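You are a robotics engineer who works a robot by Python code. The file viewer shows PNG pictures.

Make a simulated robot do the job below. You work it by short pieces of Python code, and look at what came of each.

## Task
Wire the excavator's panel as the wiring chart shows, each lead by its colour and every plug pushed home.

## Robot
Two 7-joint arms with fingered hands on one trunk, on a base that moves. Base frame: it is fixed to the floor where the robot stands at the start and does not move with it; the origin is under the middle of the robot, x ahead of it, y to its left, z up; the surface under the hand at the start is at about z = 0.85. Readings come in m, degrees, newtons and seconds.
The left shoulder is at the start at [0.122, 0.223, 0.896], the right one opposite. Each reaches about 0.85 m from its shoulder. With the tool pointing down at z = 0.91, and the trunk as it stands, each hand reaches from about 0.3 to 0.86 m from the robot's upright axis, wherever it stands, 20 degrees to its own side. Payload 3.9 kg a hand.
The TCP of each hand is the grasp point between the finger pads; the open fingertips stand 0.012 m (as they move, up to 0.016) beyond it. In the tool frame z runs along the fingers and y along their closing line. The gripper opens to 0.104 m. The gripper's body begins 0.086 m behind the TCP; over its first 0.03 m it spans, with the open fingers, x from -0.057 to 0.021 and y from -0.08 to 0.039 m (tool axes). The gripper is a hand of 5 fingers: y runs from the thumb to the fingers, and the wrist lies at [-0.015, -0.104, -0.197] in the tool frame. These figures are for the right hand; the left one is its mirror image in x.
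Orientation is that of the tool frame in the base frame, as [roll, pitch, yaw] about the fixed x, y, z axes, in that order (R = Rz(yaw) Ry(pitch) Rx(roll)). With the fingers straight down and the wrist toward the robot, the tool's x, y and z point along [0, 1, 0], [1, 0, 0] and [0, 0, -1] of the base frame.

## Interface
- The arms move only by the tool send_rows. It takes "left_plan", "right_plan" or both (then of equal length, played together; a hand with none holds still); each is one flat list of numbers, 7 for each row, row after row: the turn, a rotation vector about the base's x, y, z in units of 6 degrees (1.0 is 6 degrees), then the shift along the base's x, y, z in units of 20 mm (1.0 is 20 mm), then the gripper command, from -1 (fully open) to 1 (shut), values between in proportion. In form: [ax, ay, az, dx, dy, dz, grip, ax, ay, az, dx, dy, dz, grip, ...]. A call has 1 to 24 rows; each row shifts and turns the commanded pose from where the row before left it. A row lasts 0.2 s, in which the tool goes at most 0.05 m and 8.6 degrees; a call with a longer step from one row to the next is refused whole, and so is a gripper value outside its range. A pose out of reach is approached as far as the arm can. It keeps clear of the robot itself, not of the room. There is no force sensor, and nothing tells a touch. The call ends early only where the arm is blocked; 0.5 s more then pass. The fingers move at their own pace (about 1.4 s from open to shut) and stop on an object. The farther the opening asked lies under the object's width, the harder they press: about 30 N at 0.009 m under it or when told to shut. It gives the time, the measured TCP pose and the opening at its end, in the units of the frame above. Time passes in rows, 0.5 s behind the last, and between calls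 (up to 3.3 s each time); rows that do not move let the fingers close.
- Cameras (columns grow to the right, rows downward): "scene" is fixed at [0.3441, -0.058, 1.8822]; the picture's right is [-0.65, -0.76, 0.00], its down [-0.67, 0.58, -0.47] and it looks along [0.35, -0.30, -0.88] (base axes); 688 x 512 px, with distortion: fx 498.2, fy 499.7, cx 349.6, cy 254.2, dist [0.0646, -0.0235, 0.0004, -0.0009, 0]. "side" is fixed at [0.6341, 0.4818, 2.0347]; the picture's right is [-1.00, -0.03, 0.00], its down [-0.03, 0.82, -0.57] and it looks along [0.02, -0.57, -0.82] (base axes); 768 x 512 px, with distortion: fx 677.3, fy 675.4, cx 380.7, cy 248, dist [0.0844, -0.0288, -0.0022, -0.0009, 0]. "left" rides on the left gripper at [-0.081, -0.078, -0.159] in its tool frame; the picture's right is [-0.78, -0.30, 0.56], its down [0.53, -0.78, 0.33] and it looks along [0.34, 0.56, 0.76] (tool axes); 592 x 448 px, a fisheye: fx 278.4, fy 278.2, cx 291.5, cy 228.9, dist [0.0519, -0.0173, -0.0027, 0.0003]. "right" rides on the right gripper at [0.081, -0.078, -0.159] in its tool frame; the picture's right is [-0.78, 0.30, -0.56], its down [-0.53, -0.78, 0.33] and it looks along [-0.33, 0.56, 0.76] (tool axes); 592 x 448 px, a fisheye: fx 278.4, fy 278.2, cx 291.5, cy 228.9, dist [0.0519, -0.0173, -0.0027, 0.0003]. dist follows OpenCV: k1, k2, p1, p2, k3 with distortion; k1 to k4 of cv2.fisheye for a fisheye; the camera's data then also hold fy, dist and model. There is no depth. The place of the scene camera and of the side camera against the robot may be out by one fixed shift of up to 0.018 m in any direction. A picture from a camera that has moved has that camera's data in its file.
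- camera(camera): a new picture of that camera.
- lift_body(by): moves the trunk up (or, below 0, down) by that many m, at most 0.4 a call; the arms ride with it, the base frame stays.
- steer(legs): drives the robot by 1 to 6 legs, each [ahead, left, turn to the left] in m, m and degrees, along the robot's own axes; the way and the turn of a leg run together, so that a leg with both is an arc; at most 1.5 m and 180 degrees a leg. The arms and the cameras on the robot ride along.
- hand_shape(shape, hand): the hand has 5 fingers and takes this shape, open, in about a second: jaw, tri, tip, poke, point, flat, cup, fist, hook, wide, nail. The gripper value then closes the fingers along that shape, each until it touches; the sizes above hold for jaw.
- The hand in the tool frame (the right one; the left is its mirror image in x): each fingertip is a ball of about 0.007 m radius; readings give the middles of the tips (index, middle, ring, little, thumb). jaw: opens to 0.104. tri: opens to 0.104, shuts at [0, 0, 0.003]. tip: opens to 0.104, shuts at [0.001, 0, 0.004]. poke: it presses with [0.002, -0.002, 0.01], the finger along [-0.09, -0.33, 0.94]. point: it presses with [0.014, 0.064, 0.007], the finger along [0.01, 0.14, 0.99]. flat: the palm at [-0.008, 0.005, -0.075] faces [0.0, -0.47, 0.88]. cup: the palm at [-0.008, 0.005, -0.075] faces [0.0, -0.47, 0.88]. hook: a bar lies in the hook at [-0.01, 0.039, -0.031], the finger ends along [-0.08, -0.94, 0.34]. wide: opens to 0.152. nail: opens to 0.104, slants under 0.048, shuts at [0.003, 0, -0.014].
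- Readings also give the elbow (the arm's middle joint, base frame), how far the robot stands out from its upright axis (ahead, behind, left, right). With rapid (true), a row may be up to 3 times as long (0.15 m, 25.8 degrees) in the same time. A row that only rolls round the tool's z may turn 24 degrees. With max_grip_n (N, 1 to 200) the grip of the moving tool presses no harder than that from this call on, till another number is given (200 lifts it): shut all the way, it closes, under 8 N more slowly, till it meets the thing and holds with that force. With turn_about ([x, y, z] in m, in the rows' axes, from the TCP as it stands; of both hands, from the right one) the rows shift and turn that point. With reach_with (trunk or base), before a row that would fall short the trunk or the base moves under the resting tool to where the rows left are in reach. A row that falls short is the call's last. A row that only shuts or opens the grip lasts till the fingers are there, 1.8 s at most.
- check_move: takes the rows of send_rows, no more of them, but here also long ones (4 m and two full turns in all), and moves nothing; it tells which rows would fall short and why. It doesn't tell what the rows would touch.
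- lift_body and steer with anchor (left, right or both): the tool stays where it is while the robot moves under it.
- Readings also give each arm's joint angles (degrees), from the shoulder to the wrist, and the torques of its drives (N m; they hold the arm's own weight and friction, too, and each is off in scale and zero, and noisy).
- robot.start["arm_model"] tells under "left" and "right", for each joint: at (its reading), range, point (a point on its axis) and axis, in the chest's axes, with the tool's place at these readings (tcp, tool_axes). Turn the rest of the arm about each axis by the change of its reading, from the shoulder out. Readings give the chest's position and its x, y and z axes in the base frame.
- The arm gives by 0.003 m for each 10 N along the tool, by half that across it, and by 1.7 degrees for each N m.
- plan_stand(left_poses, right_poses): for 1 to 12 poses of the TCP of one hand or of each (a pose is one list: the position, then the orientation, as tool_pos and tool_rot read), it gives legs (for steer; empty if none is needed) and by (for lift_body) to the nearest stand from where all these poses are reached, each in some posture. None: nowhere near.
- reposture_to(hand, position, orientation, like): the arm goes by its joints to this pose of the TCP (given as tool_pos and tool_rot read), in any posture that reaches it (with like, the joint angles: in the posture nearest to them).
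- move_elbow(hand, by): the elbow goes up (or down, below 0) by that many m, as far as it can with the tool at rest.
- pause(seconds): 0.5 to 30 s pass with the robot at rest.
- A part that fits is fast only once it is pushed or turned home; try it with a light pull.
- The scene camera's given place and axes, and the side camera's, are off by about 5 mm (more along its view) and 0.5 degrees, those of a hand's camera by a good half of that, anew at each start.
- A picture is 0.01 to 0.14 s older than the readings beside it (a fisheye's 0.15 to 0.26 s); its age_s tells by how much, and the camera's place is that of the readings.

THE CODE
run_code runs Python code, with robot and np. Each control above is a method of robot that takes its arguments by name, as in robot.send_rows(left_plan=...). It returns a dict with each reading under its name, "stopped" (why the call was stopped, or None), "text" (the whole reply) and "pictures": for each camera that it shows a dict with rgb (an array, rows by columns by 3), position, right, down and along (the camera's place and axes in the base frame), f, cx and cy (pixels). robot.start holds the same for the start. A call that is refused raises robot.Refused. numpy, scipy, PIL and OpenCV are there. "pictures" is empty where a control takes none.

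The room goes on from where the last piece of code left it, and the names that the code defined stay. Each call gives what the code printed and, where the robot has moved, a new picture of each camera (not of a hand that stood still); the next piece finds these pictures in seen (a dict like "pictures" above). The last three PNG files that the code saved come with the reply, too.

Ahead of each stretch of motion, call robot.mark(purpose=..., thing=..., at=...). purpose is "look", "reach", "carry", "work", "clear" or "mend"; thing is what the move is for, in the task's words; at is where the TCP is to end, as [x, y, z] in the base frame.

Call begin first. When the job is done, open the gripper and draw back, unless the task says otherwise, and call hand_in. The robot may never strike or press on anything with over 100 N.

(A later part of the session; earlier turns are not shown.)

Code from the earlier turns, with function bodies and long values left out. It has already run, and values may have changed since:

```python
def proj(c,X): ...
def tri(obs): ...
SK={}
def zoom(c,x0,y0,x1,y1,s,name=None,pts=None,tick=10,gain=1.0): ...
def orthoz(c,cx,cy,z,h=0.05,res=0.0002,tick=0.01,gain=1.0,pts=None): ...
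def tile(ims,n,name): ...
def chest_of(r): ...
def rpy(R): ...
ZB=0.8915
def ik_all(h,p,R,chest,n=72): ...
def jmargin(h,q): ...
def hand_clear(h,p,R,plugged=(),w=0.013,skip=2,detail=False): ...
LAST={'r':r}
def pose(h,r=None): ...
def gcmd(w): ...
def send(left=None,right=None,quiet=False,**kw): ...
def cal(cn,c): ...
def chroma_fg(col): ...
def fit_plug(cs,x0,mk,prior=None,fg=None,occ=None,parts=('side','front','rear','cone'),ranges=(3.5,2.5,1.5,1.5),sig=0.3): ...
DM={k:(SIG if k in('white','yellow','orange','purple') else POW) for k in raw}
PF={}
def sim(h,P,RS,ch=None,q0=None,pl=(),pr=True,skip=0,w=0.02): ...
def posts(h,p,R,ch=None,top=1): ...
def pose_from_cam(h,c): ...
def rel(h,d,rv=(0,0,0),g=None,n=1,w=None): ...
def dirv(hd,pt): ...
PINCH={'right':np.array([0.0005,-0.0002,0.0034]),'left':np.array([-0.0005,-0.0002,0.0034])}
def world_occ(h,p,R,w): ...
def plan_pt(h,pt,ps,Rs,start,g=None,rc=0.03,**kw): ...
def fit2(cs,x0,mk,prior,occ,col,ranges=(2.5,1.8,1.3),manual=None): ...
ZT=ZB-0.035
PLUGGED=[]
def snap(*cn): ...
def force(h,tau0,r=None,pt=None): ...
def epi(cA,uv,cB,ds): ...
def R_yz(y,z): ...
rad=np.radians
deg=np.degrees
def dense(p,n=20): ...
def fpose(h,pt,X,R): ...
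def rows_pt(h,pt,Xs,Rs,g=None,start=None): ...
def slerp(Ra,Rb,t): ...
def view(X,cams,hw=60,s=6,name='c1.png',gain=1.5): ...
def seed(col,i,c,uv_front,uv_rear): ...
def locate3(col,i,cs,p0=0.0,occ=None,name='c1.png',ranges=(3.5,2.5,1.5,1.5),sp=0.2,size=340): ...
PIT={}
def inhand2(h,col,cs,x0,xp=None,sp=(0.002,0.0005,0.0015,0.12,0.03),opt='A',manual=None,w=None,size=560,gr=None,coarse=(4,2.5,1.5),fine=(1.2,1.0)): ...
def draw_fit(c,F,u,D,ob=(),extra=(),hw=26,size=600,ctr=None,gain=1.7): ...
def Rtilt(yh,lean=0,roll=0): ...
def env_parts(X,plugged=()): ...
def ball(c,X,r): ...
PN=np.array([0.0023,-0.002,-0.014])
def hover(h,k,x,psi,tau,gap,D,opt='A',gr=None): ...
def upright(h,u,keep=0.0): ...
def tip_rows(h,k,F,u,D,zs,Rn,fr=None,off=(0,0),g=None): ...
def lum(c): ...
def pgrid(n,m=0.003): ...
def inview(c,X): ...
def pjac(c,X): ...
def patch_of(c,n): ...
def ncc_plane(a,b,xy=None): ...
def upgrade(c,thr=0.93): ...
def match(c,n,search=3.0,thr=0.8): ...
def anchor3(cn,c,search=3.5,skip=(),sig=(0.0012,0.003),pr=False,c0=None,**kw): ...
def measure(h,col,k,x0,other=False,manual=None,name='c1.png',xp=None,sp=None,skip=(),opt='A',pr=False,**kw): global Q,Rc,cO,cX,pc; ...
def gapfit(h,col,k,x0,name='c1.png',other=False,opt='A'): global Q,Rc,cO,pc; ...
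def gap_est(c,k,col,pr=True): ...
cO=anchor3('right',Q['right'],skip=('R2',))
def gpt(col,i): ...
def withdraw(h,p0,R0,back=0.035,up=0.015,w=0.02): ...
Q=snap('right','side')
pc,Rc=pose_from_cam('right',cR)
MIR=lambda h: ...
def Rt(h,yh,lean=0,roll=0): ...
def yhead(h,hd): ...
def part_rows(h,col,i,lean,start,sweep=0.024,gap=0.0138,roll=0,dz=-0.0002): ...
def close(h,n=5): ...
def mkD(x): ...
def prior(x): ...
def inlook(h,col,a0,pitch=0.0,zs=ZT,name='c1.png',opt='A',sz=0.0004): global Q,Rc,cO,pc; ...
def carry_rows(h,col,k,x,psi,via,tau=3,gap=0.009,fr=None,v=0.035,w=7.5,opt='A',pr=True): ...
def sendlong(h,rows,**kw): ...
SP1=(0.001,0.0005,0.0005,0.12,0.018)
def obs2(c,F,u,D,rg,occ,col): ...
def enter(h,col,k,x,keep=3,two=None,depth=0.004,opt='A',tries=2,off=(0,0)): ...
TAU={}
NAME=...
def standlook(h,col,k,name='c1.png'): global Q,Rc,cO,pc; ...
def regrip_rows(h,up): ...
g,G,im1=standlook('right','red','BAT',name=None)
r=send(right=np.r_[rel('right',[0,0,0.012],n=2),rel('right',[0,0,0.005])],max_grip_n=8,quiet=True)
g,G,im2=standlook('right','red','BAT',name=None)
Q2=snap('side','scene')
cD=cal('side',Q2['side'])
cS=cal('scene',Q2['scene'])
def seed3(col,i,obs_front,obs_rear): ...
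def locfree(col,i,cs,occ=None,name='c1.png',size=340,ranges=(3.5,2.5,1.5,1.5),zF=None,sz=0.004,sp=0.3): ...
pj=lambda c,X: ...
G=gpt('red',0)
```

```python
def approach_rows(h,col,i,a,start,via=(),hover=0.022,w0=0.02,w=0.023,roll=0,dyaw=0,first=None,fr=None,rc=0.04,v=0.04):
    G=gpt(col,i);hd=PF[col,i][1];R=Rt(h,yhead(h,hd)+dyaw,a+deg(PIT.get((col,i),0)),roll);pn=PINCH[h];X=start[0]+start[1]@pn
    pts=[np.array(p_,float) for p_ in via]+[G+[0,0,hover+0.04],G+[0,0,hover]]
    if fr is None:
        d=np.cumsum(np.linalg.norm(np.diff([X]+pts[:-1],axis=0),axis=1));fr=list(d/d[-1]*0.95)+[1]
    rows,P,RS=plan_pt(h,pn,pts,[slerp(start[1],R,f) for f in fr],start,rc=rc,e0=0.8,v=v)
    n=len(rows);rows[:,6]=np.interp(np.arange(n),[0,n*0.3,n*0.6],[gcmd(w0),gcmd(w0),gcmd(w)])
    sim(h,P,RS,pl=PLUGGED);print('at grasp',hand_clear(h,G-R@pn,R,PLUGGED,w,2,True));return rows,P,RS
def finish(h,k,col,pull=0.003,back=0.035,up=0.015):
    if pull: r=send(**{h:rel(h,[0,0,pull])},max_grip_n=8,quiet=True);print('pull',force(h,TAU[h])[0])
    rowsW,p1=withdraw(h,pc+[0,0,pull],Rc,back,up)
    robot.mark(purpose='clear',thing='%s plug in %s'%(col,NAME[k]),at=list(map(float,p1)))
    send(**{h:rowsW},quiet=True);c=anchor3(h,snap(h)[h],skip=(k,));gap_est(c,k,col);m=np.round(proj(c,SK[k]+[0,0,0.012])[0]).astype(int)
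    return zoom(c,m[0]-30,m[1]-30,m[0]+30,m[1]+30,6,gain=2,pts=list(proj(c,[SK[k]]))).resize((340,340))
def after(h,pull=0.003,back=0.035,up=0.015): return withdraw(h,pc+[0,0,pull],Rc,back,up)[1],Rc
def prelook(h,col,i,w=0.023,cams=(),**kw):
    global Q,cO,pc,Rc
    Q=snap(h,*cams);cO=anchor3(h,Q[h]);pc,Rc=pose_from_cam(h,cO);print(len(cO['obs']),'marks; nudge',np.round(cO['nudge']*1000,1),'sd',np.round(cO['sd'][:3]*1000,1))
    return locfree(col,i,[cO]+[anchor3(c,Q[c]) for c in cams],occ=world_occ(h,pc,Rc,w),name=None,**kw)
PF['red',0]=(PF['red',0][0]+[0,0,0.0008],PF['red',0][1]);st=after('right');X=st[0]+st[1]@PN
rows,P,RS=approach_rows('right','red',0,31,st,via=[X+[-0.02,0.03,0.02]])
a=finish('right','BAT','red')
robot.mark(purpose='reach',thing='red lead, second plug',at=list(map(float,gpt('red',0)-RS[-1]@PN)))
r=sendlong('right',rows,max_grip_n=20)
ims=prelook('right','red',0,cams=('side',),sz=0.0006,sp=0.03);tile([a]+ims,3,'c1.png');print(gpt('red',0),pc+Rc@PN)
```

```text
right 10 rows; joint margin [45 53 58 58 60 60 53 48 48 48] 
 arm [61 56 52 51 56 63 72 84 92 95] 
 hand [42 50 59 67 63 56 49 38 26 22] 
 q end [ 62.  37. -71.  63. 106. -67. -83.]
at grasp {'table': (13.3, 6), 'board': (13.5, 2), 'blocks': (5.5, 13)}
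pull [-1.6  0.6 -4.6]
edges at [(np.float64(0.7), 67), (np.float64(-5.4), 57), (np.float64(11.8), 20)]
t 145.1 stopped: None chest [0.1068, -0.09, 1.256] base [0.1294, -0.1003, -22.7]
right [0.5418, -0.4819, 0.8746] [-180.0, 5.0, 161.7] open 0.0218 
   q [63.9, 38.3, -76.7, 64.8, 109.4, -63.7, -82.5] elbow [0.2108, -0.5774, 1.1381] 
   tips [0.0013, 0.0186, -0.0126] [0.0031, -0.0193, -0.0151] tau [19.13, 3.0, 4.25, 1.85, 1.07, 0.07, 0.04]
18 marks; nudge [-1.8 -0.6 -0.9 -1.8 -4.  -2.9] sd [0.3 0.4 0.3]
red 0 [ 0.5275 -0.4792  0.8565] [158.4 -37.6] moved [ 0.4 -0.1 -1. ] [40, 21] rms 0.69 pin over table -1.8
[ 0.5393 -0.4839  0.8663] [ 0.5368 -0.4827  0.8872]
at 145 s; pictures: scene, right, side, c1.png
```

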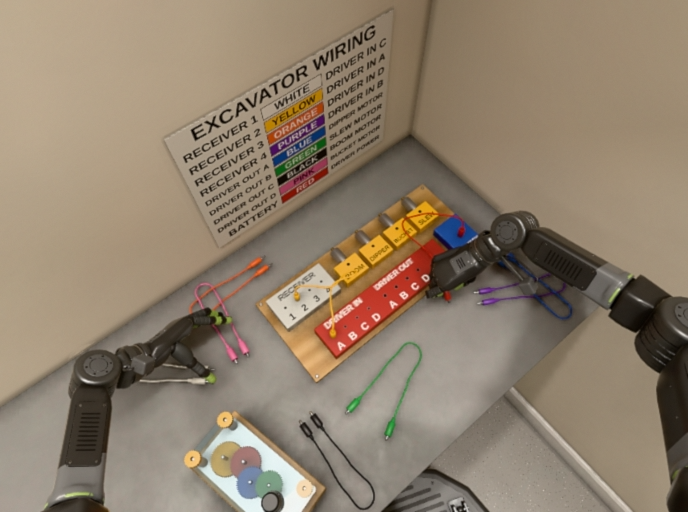

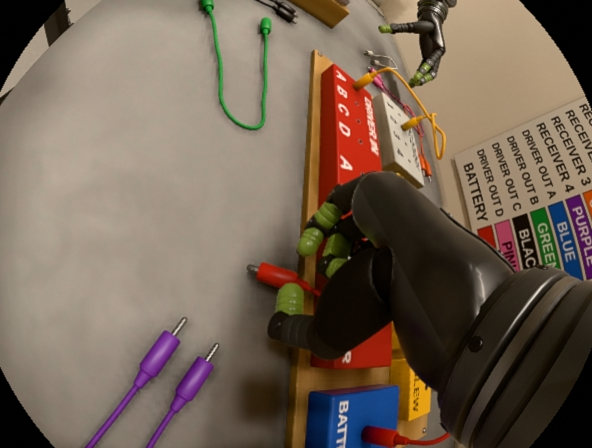

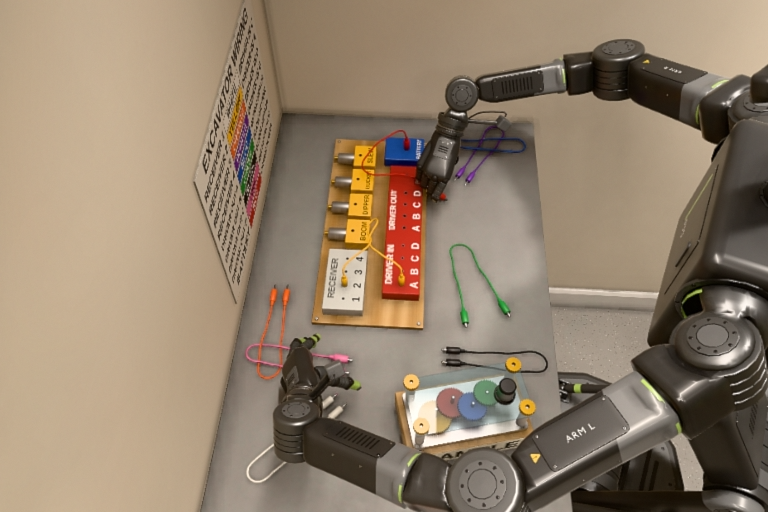

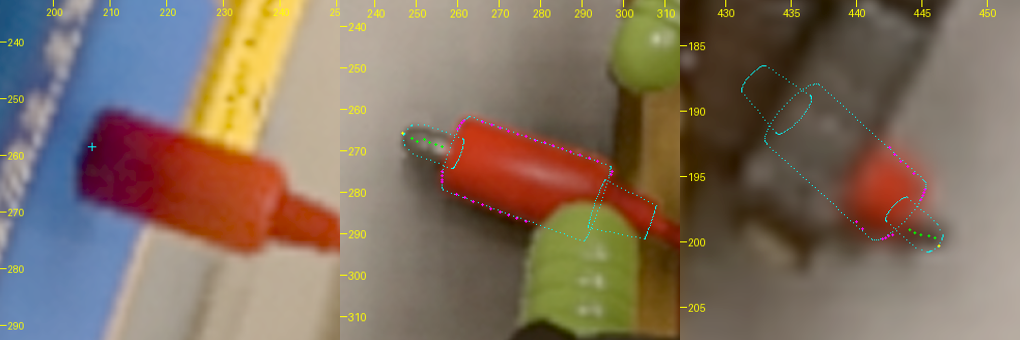

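```python
def descend(h,col,i,a,roll=0,dyaw=0,under=0.0005,touch=None):
    G=gpt(col,i);hd=PF[col,i][1];p=PIT.get((col,i),0);R=Rt(h,yhead(h,hd)+dyaw,a+deg(p),roll);pn=PINCH[h];X=pc+Rc@pn
    T=G-dirv(hd,p+np.pi/2)*under
    if touch is not None: T[2]=touch
    rows,P,RS=rows_pt(h,pn,[X+(T-X)*[a_,a_,b_] for a_,b_ in((.7,.25),(1,.65),(1,.92),(1,1))],list(slerp(Rc,R,[.6,1,1,1])),start=(pc,Rc))
    robot.mark(purpose='reach',thing='%s plug'%col,at=list(map(float,P[-1])));send(**{h:rows},quiet=True);return close(h)
PF['red',0]=(PF['red',0][0],rad(160))
w=descend('right','red',0,31)
x,im=inlook('right','red',31,pitch=-37,zs=0.8565-0.00675,name=None,sz=0.0008);T=pc+Rc@PN
if w>0.005:
    rows,P,RS=carry_rows('right','red','PW',x,70,[T+[0.005,-0.002,0.07]],tau=5)
    robot.mark(purpose='carry',thing='red lead, second plug to DRIVER POWER',at=list(map(float,P[-1])))
    r=sendlong('right',rows,max_grip_n=7);x0=x.copy()
    x,Fh,uh=measure('right','red','PW',x0,xp=x0,sp=SP1)
im.save('c2.png')
```

```text
closed: opening 0.0089 tips [0.0041, 0.0101, -0.0129] [0.0029, -0.0141, -0.0149]
in hand [  3.07  -2.32 -12.79] [30.3 -1.8] 38 rms 0.51 pinch z 18.0
right 13 rows; joint margin [54 53 53 55 61 62 58 57 57 59 62 61 59] 
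 arm [91 89 86 80 70 63 59 58 58 64 73 81 83] 
 hand [12 18 23 26 32 38 45 52 58 60 48 35 29] 
 q end [  47.   44.  -60.   78.  103.  -25. -113.]
t 150.7 stopped: None chest [0.1068, -0.0902, 1.2556] base [0.1294, -0.1003, -22.7]
right [0.6273, -0.52, 0.9167] [176.6, 54.6, 157.2] open 0.0083 
   q [48.7, 44.8, -63.1, 78.1, 105.9, -23.1, -113.5] elbow [0.1494, -0.5877, 1.101] 
   tips [0.0037, 0.0099, -0.0143] [0.0029, -0.0141, -0.0149] tau [17.66, 3.49, 4.62, 3.0, 0.41, 0.92, 0.09]
26 marks; nudge [-0.4 -0.4 -0.2 -0.2 -1.6  0.3] sd [0.3 0.2 0.2]
pinch [  3.56  -2.63 -12.71] a,b [27.7 -0.8] tip [26.58 -3.   -0.61] [37] rms 0.43
tip-socket mm [-1.5   0.06  7.88] axis [-0.119  0.063 -0.991]
at 151 s; pictures: scene, right, side, c1.png, c2.png
```

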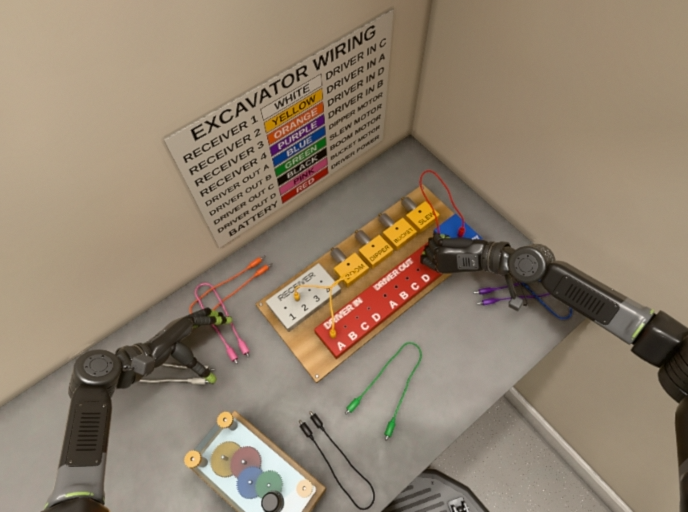

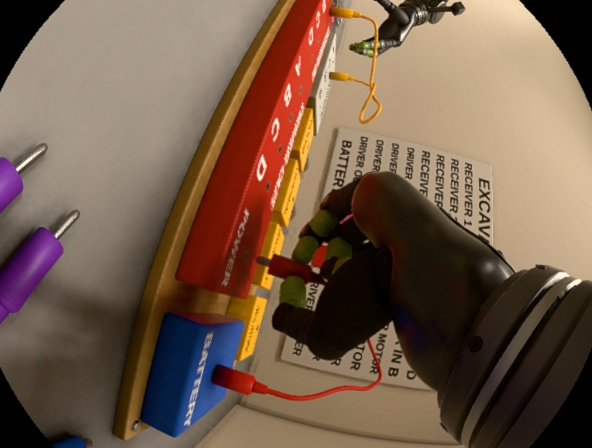

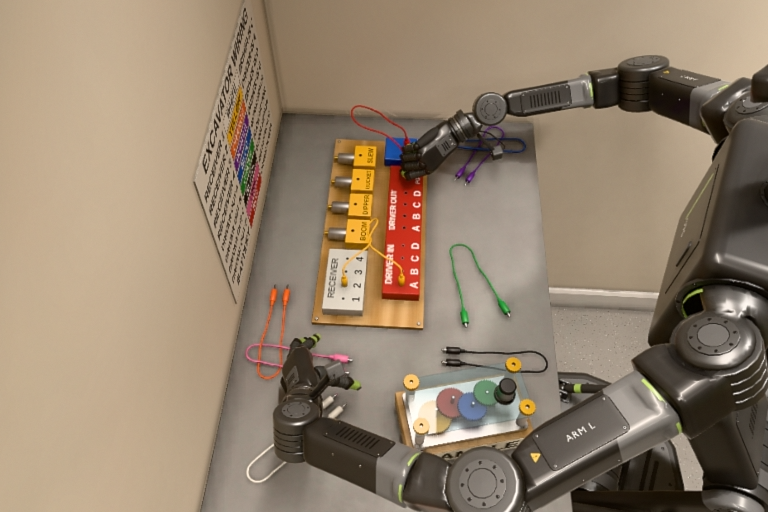

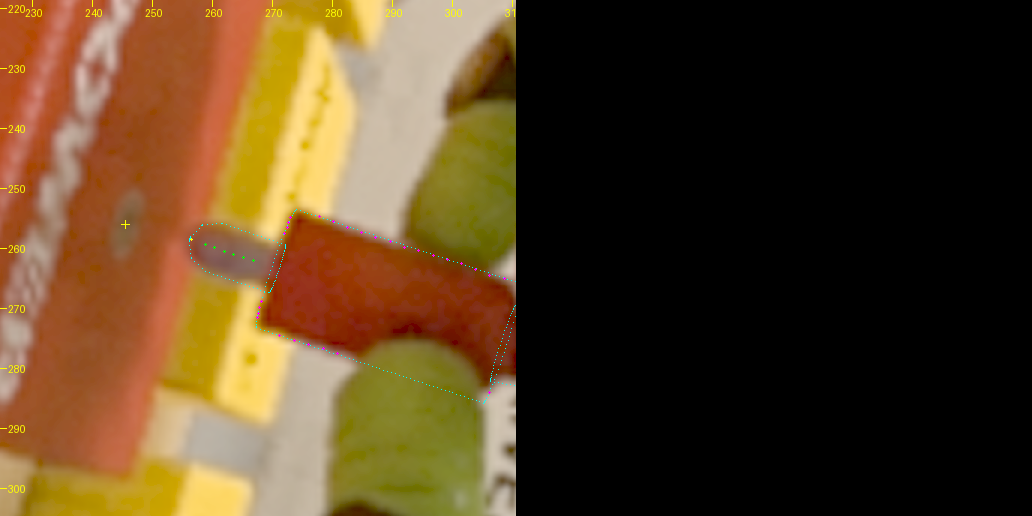

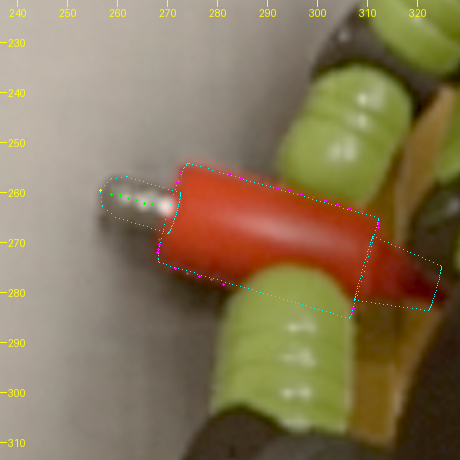

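```python
def push(h,col,k,x,tp,extra=0.012,opt='A',grip=28,lever=0.8):
    D=DM[col];G=pc+Rc@x[:3];lat=(SK[k]-G)[:2]*lever;stroke=D['Lp']+min(tp[2],-0.001)+extra
    robot.mark(purpose='work',thing='%s plug: push home in %s'%(col,NAME[k]),at=list(map(float,pc+[lat[0],lat[1],-D['Lp']-tp[2]])))
    rows=np.r_[rel(h,[lat[0]*.7,lat[1]*.7,-0.0015]),rel(h,[lat[0]*.3,lat[1]*.3,-0.004]),rel(h,[0,0,-(stroke-0.0055)],n=3),rel(h,[0,0,0])]
    r=send(**{h:rows},max_grip_n=grip,quiet=True);f=force(h,TAU[h])[0];print('push',f,'stroke %.1f'%(stroke*1000),'tips',r[h+'_fingertips'][0],r[h+'_fingertips'][4]);STROKE[h]=stroke
    return standlook(h,col,k,name='c2.png')
STROKE={}
x,tp=enter('right','red','PW',x,keep=4)
if tp[2]<-0.0013 and np.linalg.norm(tp[:2])<0.002: g,G,im=push('right','red','PW',x,tp)
```

```text
force [ 2.8 -0.   2. ]
16 marks; nudge [-1.   0.3 -1.2 -0.2 -1.3  0.9] sd [0.4 0.3 0.2]
pinch [  3.22  -2.59 -12.71] a,b [23.9 -0.8] tip [26.99 -2.95 -2.18] [29] rms 0.39
tip-socket mm [-0.16  0.03 -2.58] axis [-0.123  0.05  -0.991]
push [ 7.8 -1.6 13.9] stroke 19.4 tips [0.0034, 0.01, -0.0137] [0.0, -0.0122, -0.0155]
edges at [(np.float64(-1.6), 92), (np.float64(0.2), 32), (np.float64(-3.8), 31)]
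1 marks; pinch-socket [ 0.1  1.3 11.9]
at 153 s; pictures: scene, right, side, c1.png, c2.png
```

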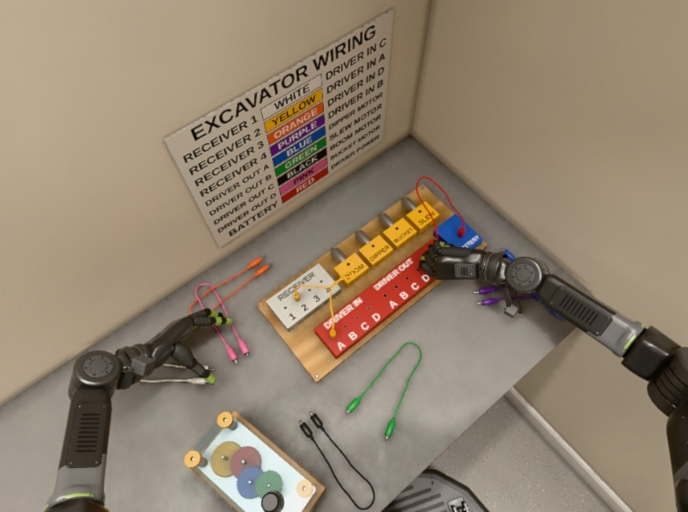

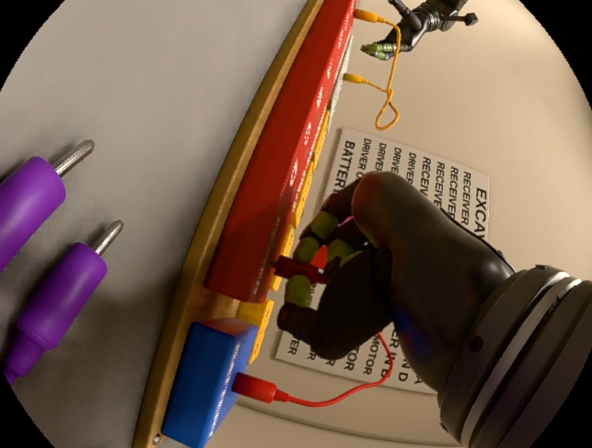

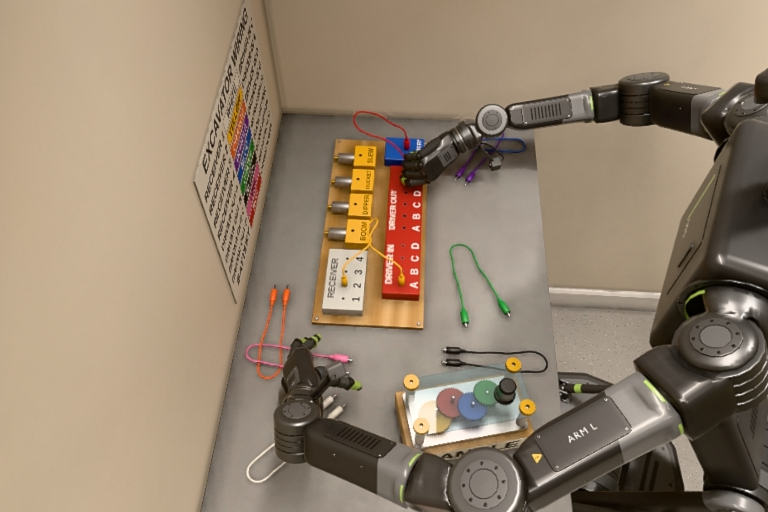

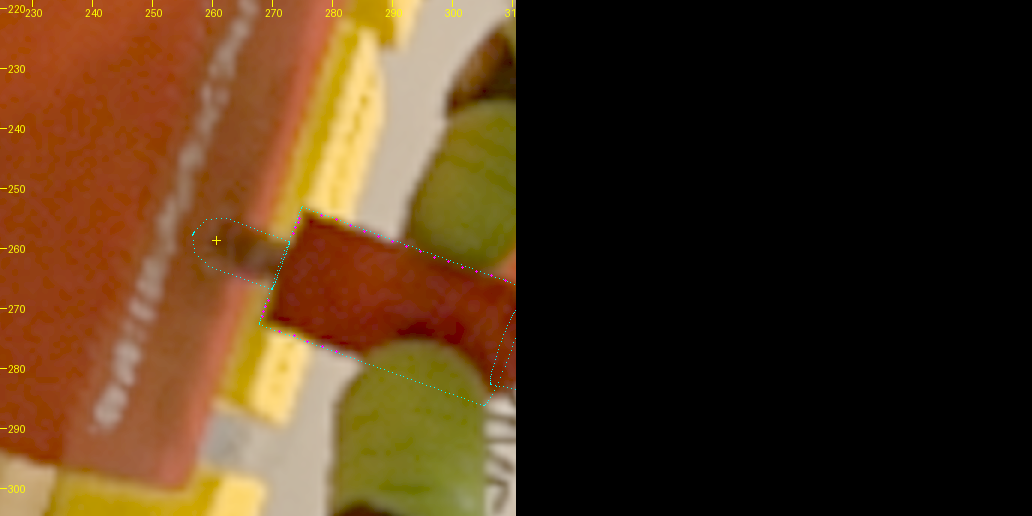

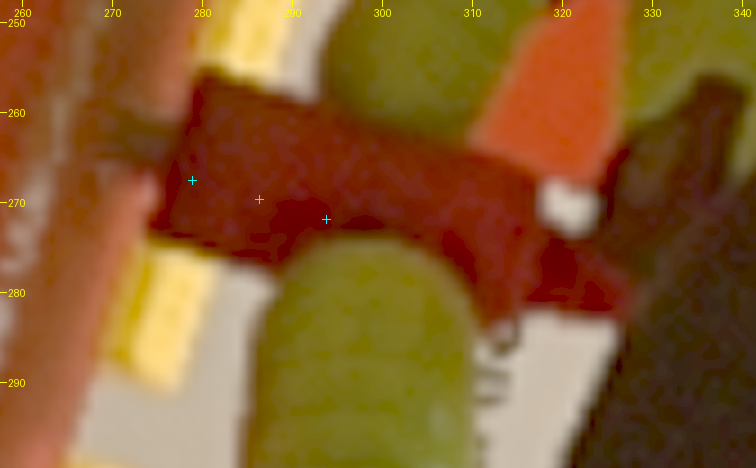

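```python
print(np.round(cO['nudge']*1000,1),list(cO['obs']),LAST['r']['right_tool_pos'],LAST['r']['right_tool_rot'],LAST['r']['chest position'],Q['right'].get('age_s'))
Q=snap('right');cO=anchor3('right',Q['right'],search=9,skip=('PW',),pr=True,sig=(0.003,0.01));pc,Rc=pose_from_cam('right',cO);print(pc,rpy(Rc),np.round((pc+Rc@PN-SK['PW'])*1000,1));gap_est(cO,'PW','red')
m=np.round(proj(cO,SK['PW']+[0,0,0.014])[0]).astype(int);zoom(cO,m[0]-42,m[1]-26,m[0]+42,m[1]+26,9,'c1.png',gain=2.4,pts=list(proj(cO,[SK['PW']+[0,0,z] for z in(0,.005,.01)])))
```

```text
[-0.5  0.6 -2.1 -0.7  1.5  0.9] ['sOC'] [0.6271, -0.5212, 0.896] [177.7, 59.0, 158.0] [0.1045, -0.0889, 1.256] 0.187
right nudge [ 11.1  -0.5  38.4   5.5 234.3  -1.6] sd [1000. 1000. 1000. 1000. 1000. 1000.] 
[ 0.6288 -0.521   0.8893] [-175.6095   45.9909  163.224 ] [ 5.3 -0.1 11.4]
edges at [(np.float64(0.4), 82), (np.float64(-3.5), 30), (np.float64(1.7), 20)]
at 153 s; pictures: c1.png
```

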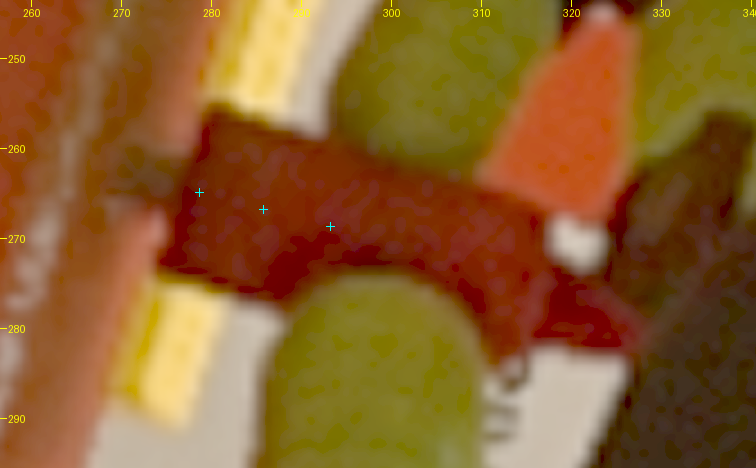

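```python
r=send(right=np.r_[rel('right',[0,0,-0.007],n=2)],max_grip_n=30);print(force('right',TAU['right']))
def rawlook(h,k,name='c1.png'):
    global Q
    Q=snap(h);c=cal(h,Q[h]);m=np.round(proj(c,SK[k]+[0,0,0.011])[0]).astype(int)
    im=zoom(c,m[0]-42,m[1]-26,m[0]+42,m[1]+26,9,gain=2.4)
    if name: im.save(name)
    return im
rawlook('right','PW')
```

```text
t 154.0 stopped: None chest [0.1033, -0.0874, 1.2569] base [0.1294, -0.1003, -22.7]
right [0.6258, -0.5207, 0.8946] [177.3, 59.2, 157.6] open 0.0072 
   q [41.5, 41.4, -56.0, 75.0, 109.3, -21.5, -126.6] elbow [0.1431, -0.5652, 1.0717] 
   tips [0.0034, 0.01, -0.0128] [-0.0009, -0.0124, -0.0171] tau [0.4, 3.31, -2.72, -3.16, -0.58, -2.77, 0.43]
(array([ 6. , -1. , 21.2]), array([-2.5 , -1.33,  2.5 , -0.77, -0.27, -0.71, -0.18]))
at 154 s; pictures: scene, side, c1.png
```

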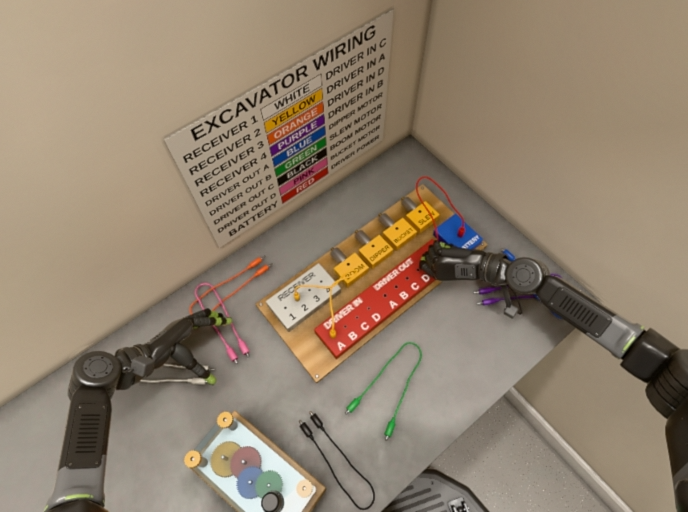

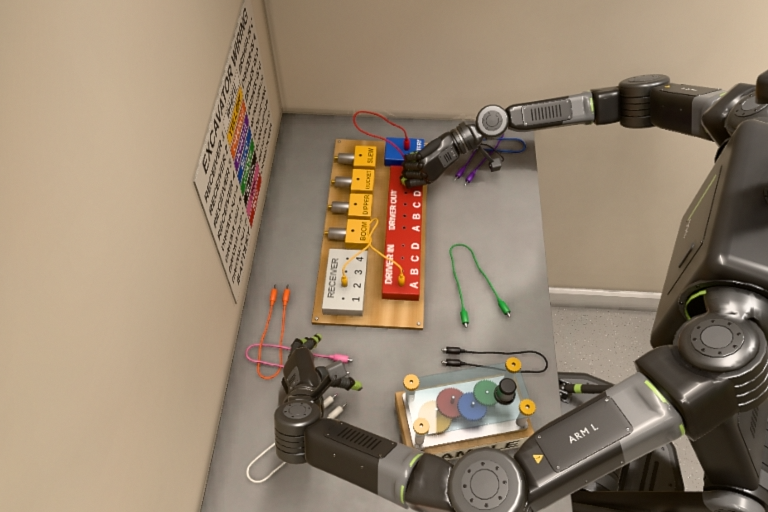

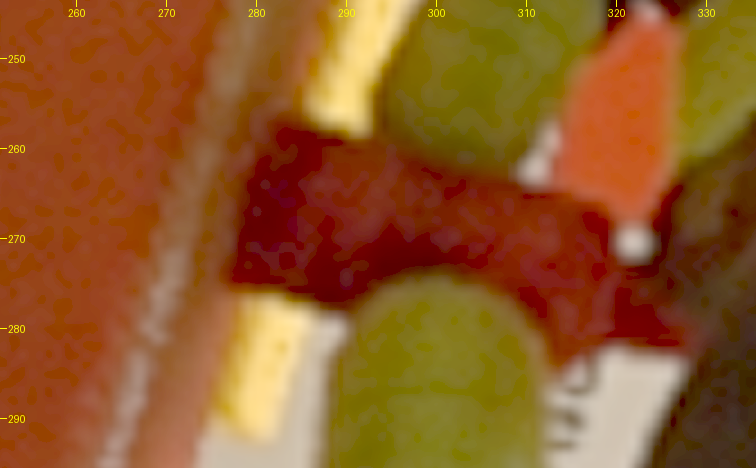

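```python
PLUGGED.append('PW')
def unload(h,k,up):
    global pc,Rc
    robot.mark(purpose='work',thing='plug in %s: light pull'%NAME[k],at=list(map(float,pose(h)[0]+[0,0,0.005])))
    r=send(**{h:rel(h,[0,0,up],n=2)},quiet=True);pc,Rc=pose(h);print('unloaded',force(h,TAU[h])[0],'pinch height %.1f'%((pc+Rc@PINCH[h])[2]*1000-ZB*1000))
unload('right','PW',0.0165)
Q2=snap('side','scene');cD=cal('side',Q2['side']);cS=cal('scene',Q2['scene'])
for i in(0,1): PIT['green',i]=0;locate3('green',i,[cD,cS],sp=0.01,name=None)
for i in(0,1):
    G=gpt('green',i);R=Rt('right',yhead('right',PF['green',i][1]),28);print(G,hand_clear('right',G-R@PN,R,PLUGGED,0.023,2,True));posts('right',G-R@PN,R)
for k,psi in(('OB',70),('OB',45),('SLEW',45),('SLEW',30),('SLEW',60)):
    p_,R=hover('right',k,np.r_[PN,rad(26),0],psi,2,-0.012,DM['green']);print(k,psi,hand_clear('right',p_,R,PLUGGED,0.012,2,True));posts('right',p_,R)
```

```text
unloaded [ 5.  -0.5 -0.1] pinch height 14.8
green 0 [ 0.4894 -0.1614  0.8592] [96.7  0.1] moved [-2.6 -0.6  1.7] [46, 46] rms 0.88
green 1 [ 0.4058 -0.1883  0.8585] [116.6  -0. ] moved [-1.   0.3  1.1] [46, 46] rms 0.77
[ 0.4913 -0.1773  0.8592] {'table': (4.2, 6)}
   [  64.   27. -105.  103.   28.  -32.   86.] margin 41 clear 134 [ 0.2543 -0.5319  1.1204]
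   [  35.   25.  -69.  103. -144.   48. -131.] margin 20 clear 111 [ 0.1753 -0.4915  1.0117]
[ 0.413  -0.2026  0.8585] {'table': (3.5, 6)}
   [  66.   36. -108.  109.   56.  -22.   45.] margin 35 clear 96 [ 0.2153 -0.5698  1.137 ]
   [  66.   36. -108.  109. -124.   22. -135.] margin 35 clear 96 [ 0.2153 -0.5698  1.137 ]
OB 70 {'table': (24.3, 32), 'blocks': (8.9, 6)}
   [ 41.  37. -64.  89.  43. -14. -62.] margin 55 clear 114 [ 0.1561 -0.5486  1.056 ]
   [  23.   24.  -33.   89. -124.   31.   81.] margin 40 clear 93 [ 0.1348 -0.4733  0.984 ]
OB 45 {'table': (24.3, 32), 'blocks': (8.9, 6)}
   [ 59.  33. -95.  94. -16. -46.  23.] margin 50 clear 114 [ 0.2188 -0.5517  1.1073]
   [  67.   32. -106.   94.  164.   48. -147.] margin 0 clear 112 [ 0.2395 -0.5541  1.1385]
SLEW 45 {'table': (24.3, 32), 'board': (24.0, 32), 'blocks': (8.9, 6), 'plugs': (12.0, 30)}
   [ 67.  25. -97.  47. -37.  -7.  53.] margin 45 clear 131 [ 0.2673 -0.5288  1.1357]
   [  47.   17.  -38.   47. -127.   16.   92.] margin 37 clear 113 [ 0.2457 -0.4803  1.0514]
SLEW 30 {'table': (24.3, 32), 'board': (14.2, 32), 'blocks': (-1.3, 32), 'plugs': (8.0, 30)}
   [ 64.  22. -89.  49.  -8. -25.  23.] margin 45 clear 121 [ 0.2759 -0.5105  1.1203]
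   [  56.  -24.   69.   49. -172.   25.   28.] margin -8 clear 108 [ 0.3386 -0.3007  1.0918]
SLEW 60 {'table': (24.3, 32), 'blocks': (8.9, 6), 'plugs': (11.6, 30)}
   [  49.   15.  -25.   37.   90.  -33. -142.] margin 30 clear 115 [ 0.2604 -0.4756  1.062 ]
   [  71.   23. -110.   37.   31.   20.  -11.] margin 35 clear 115 [ 0.279  -0.5245  1.1499]
at 155 s; pictures: scene, side
```

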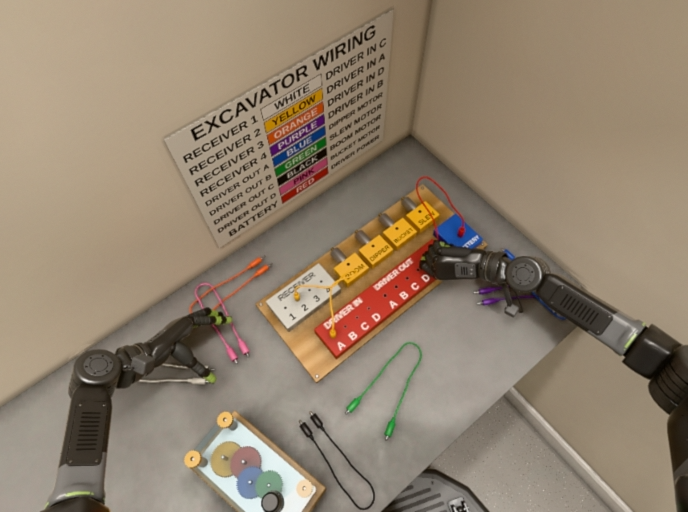

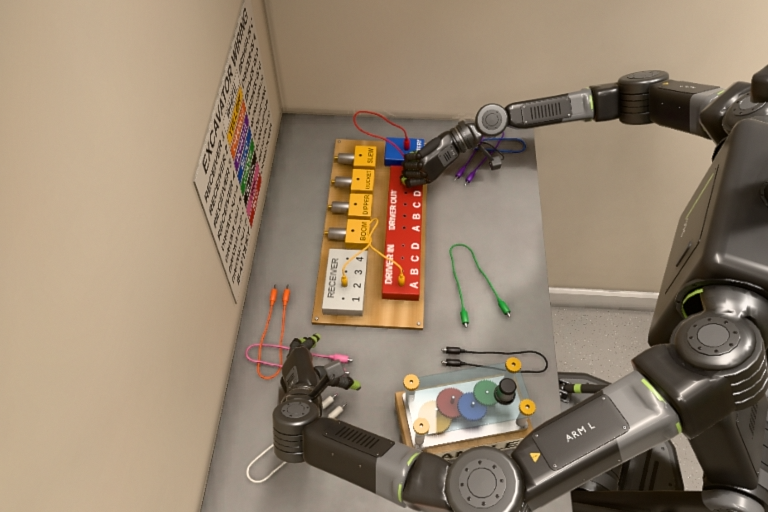

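```python
def simq(h,P,RS,ch=None,q0=None,step=2):
    ch=ch or chest_of(LAST['r']);q=rad(LAST['r'][h+'_joint angles']) if q0 is None else q0
    for n,(p,R) in enumerate(zip(P,RS)):
        qq,E,W,S=ik_all(h,p,R,ch,120);m=jmargin(h,qq);c=np.linalg.norm(qq-q,axis=1)+0.03*np.maximum(0,12-m);i=np.argmin(c);dq=np.abs(deg(qq[i]-q)).max();q=qq[i]
        if n%step==0 or n==len(P)-1: print(n,np.round(deg(q)).astype(int),'m %.0f dq %.0f'%(m[i],dq))
    return q
PF['green',0]=(np.array([0.4905,-0.1616,ZT+0.0066]),rad(95));PF['green',1]=(np.array([0.4063,-0.1884,ZT+0.0066]),rad(116.4))
st=after('right');X=st[0]+st[1]@PN
rows,P,RS=approach_rows('right','green',0,28,st,via=[X+[-0.03,0.04,0.03]]);simq('right',P,RS)
print([j['range'] for j in robot.start['arm_model']['right']['joints']] if 'joints' in robot.start['arm_model']['right'] else robot.start['arm_model']['right'].keys())
```

```text
right 16 rows; joint margin [52 46 41 38 36 34 33 32 32 31 31 31 32 30 29 30] 
 arm [ 69  72  79  91 105 121 138 152 142 132 124 118 113 109  98  94] 
 hand [37 59 73 74 72 70 69 68 67 67 65 64 62 51 30 22] 
 q end [ 12.   7. -35. 106.  29. -69.  21.]
at grasp {'table': (2.6, 6)}
0 [ 44  51 -59  92  86 -20 -91] m 52 dq 33
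2 [ 37  49 -49 103  61 -33 -55] m 41 dq 15
4 [ 32  42 -43 108  50 -44 -34] m 36 dq 9
6 [ 29  34 -40 111  43 -54 -19] m 33 dq 7
8 [ 25  26 -38 112  38 -63  -6] m 32 dq 6
10 [ 22  18 -37 113  34 -70   6] m 31 dq 6
12 [ 17  10 -36 112  30 -74  16] m 32 dq 5
14 [ 12   6 -36 107  28 -70  21] m 29 dq 3
15 [ 12   7 -35 106  29 -69  21] m 30 dq 1
dict_keys(['at', 'range', 'point', 'axis', 'slides', 'tcp', 'tool_axes'])
at 155 s; pictures: none, as the robot has not moved
```

```python
def Z(h,n=1): return rel(h,[0,0,0],n=n)
def hold(rows,n=1): return np.r_[rows,[[0,0,0,0,0,0,rows[-1][6]]]*n]
def pick(h,col,i,a,rows,touch=ZT+0.0062,pitch=None,extra=(),cams=()):
    robot.mark(purpose='reach',thing='%s lead, plug'%col,at=list(map(float,gpt(col,i)-Rt(h,yhead(h,PF[col,i][1]),a+deg(PIT.get((col,i),0)))@PINCH[h])))
    r=sendlong(h,rows,max_grip_n=20);F0=PF[col,i][0].copy();flat=abs(PIT.get((col,i),0))<0.06
    ims=list(extra)+prelook(h,col,i,cams=cams,sz=0.0005,sp=0.02 if flat else 0.05);x=None
    if np.linalg.norm(PF[col,i][0]-F0)<0.006:
        if flat: PIT[col,i]=0
        w=descend(h,col,i,a,touch=touch if flat else None)
        if w>0.0045: x,im=inlook(h,col,a,pitch=deg(PIT[col,i]),zs=ZT if flat else PF[col,i][0][2]-DM[col]['R'],name=None,sz=0.0005 if flat else 0.0008);ims.append(im.resize((340,340)))
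    tile(ims,len(ims),'c2.png');return x
def bring(h,col,k,x,psi,via,tau=5,grip=7,**kw):
    rows,P,RS=carry_rows(h,col,k,x,psi,via,tau=tau,**kw)
    robot.mark(purpose='carry',thing='%s plug to %s'%(col,NAME[k]),at=list(map(float,P[-1])))
    r=sendlong(h,rows,max_grip_n=grip)
    return measure(h,col,k,x.copy(),xp=x.copy(),sp=SP1)[0]
a=finish('right','PW','red')
x=pick('right','green',0,28,rows,extra=[a])
if x is not None:
    T=pc+Rc@PN;x=bring('right','green','OB',x,55,[T+[0.005,-0.015,0.075],[0.565,-0.33,0.975]])
```

```text
pull [ 6.  -0.2 -5.5]
edges at [(np.float64(-4.6), 68), (np.float64(1.2), 65), (np.float64(4.6), 16)]
t 161.9 stopped: None chest [0.1065, -0.0881, 1.2546] base [0.1294, -0.1003, -22.7]
right [0.4936, -0.1743, 0.8657] [-179.9, -28.2, 94.9] open 0.0219 
   q [22.3, 18.1, -50.3, 107.1, 33.1, -61.0, 37.0] elbow [0.1425, -0.4417, 0.9658] 
   tips [0.0019, 0.018, -0.0133] [0.0013, -0.0191, -0.0142] tau [11.13, -0.68, 2.34, 7.19, 0.23, 1.18, -0.1]
31 marks; nudge [-0.2  1.4 -0.5 -1.6  0.2 -0.4] sd [0.2 0.3 0.2]
green 0 [ 0.4897 -0.1611  0.8577] [95.5 -0.3] moved [-0.8  0.5  0.1] [34] rms 0.33 pin over table 3.9
closed: opening 0.0078 tips [0.0043, 0.0093, -0.013] [0.0034, -0.0138, -0.0146]
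in hand [  2.85  -2.66 -13.92] [28.   0.1] 38 rms 0.40 pinch z 6.4
right 19 rows; joint margin [39 38 37 35 33 31 29 29 29 30 30 31 33 35 38 41 45 48 48] 
 arm [ 95  99 105 111 118 126 130 139 150 140 127 115 105 102 100 100 103 107 108] 
 hand [ 5 13 24 31 47 60 70 73 68 68 73 79 79 77 74 68 51 34 28] 
 q end [ 49.  37. -74.  96.   8. -32. -12.]
t 168.9 stopped: None chest [0.1071, -0.0884, 1.2554] base [0.1294, -0.1003, -22.7]
right [0.628, -0.4102, 0.9165] [-179.1, 57.0, 146.0] open 0.0068 
   q [44.6, 35.7, -67.0, 96.8, 10.9, -33.5, -19.9] elbow [0.1723, -0.5488, 1.0623] 
   tips [0.0027, 0.0099, -0.013] [0.0034, -0.0138, -0.0146] tau [15.71, 2.57, 4.95, 4.98, -0.58, 0.93, 0.04]
24 marks; nudge [ 0.7  1.7  0.1 -0.6 -2.8 -1.6] sd [0.2 0.2 0.1]
pinch [  2.53  -2.71 -13.9 ] a,b [31.7  1.7] tip [24.64 -1.93 -0.24] [36] rms 0.61
tip-socket mm [ 1.3  -1.35  9.95] axis [-0.004  0.031 -1.   ]
at 169 s; pictures: scene, right, side, c2.png, c1.png
```

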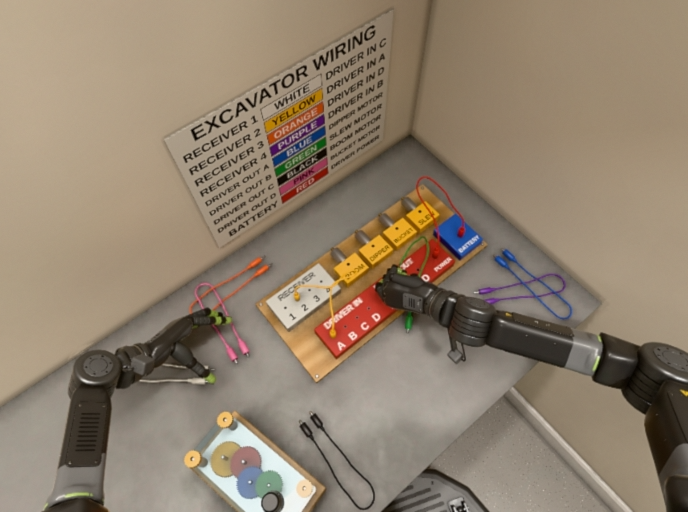

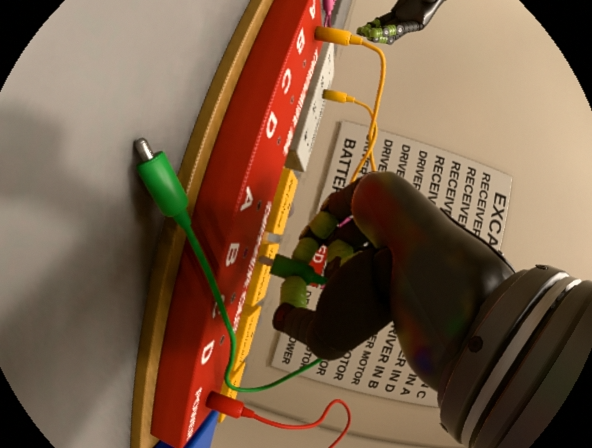

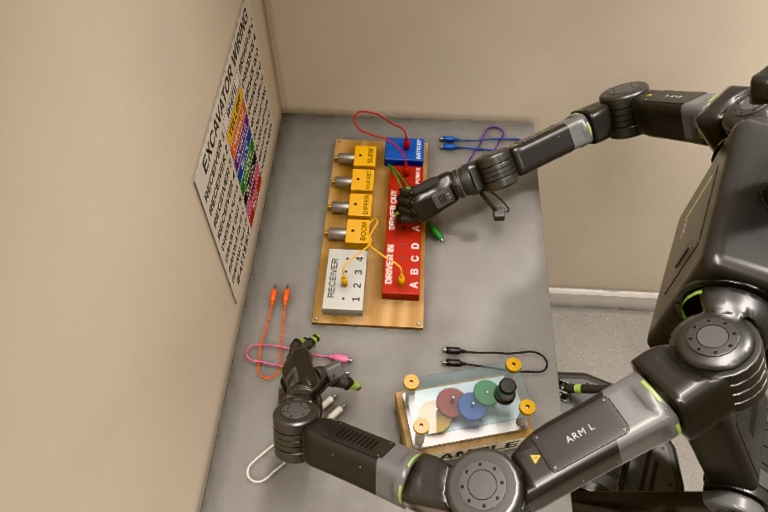

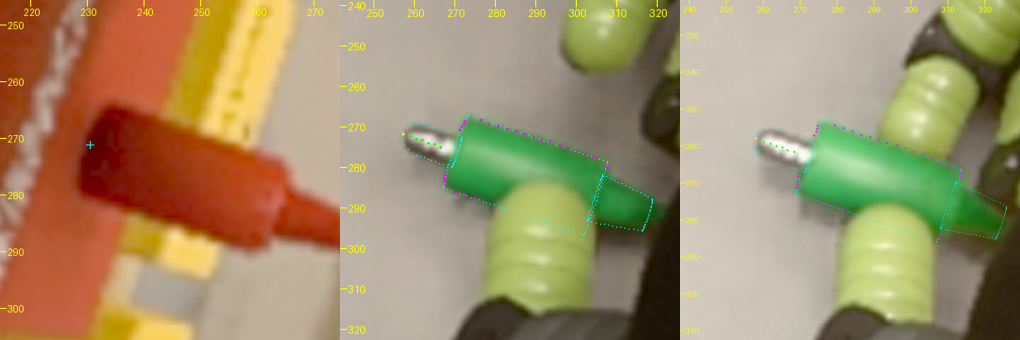

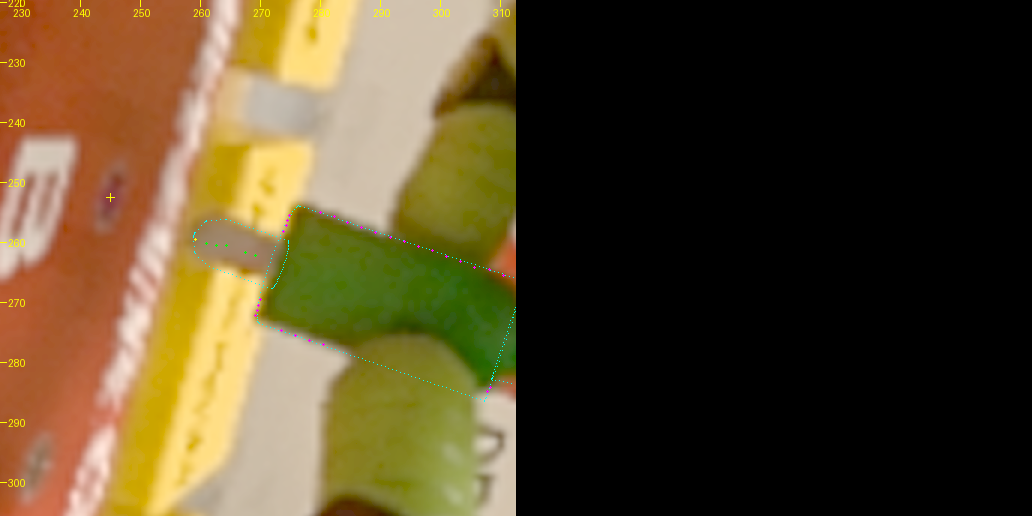

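```python
gap_est(cO,'PW','red');m=np.round(proj(cO,SK['PW']+[0,0,0.008])[0]).astype(int);zoom(cO,m[0]-25,m[1]-20,m[0]+25,m[1]+20,12,'c3.png',gain=1.5,pts=list(proj(cO,[SK['PW']])))
SP1=(0.001,0.0005,0.0005,0.12,0.010);SP2=(0.001,0.0003,0.0004,0.07,0.007)
x0=np.r_[0.00285,-0.00266,-0.01392,rad(28),rad(0.1)];x,Fh,uh=measure('right','green','OB',x0,xp=x0,sp=SP1,name=None)
def push(h,col,k,x,tp,extra=0.014,opt='A',grip=30,lever=0.8):
    D=DM[col];G=pc+Rc@x[:3];lat=(SK[k]-G)[:2]*lever;stroke=D['Lp']+min(tp[2],-0.001)+extra
    robot.mark(purpose='work',thing='%s plug: push home in %s'%(col,NAME[k]),at=list(map(float,pc+[lat[0],lat[1],-D['Lp']-tp[2]])))
    rows=np.r_[rel(h,[lat[0]*.7,lat[1]*.7,-0.0015]),rel(h,[lat[0]*.3,lat[1]*.3,-0.004]),rel(h,[0,0,-(stroke-0.0055)],n=3),Z(h,2)]
    r=send(**{h:rows},max_grip_n=grip,quiet=True);f=force(h,TAU[h])[0];p_,R_=pose(h)
    print('push',f,'stroke %.1f'%(stroke*1000),'pinch height %.1f'%((p_+R_@PINCH[h])[2]*1000-ZB*1000),'tips',r[h+'_fingertips'][0],r[h+'_fingertips'][4]);STROKE[h]=stroke
    return rawlook(h,k,name='c2.png')
x,tp=enter('right','green','OB',x,keep=4)
if tp[2]<-0.0013 and np.linalg.norm(tp[:2])<0.0022: push('right','green','OB',x,tp)
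```

```text
edges at [(np.float64(0.9), 90), (np.float64(-5.0), 66), (np.float64(2.7), 26)]
23 marks; nudge [ 0.7  1.7  0.2 -0.5 -2.6 -1.6] sd [0.2 0.2 0.1]
pinch [  2.66  -2.73 -13.89] a,b [29.   0.2] tip [25.4  -2.64 -1.29] [35] rms 0.62
tip-socket mm [-0.15 -1.18  9.89] axis [-0.059  0.036 -0.998]
force [-2.8 -0.4  7.1]
19 marks; nudge [-0.5 -1.3 -1.  -0.8  0.8  0.6] sd [0.2 0.3 0.1]
pinch [  1.95  -2.69 -13.97] a,b [27.8  0.1] tip [24.94 -2.63 -1.84] [29] rms 0.46
tip-socket mm [ 1.12  0.43 -1.31] axis [-0.075  0.048 -0.996]
push [ 3.   1.5 25.1] stroke 22.7 pinch height 13.9 tips [0.0043, 0.0085, -0.014] [-0.0039, -0.0103, -0.0167]
at 172 s; pictures: scene, right, side, c3.png, c1.png, c2.png
```

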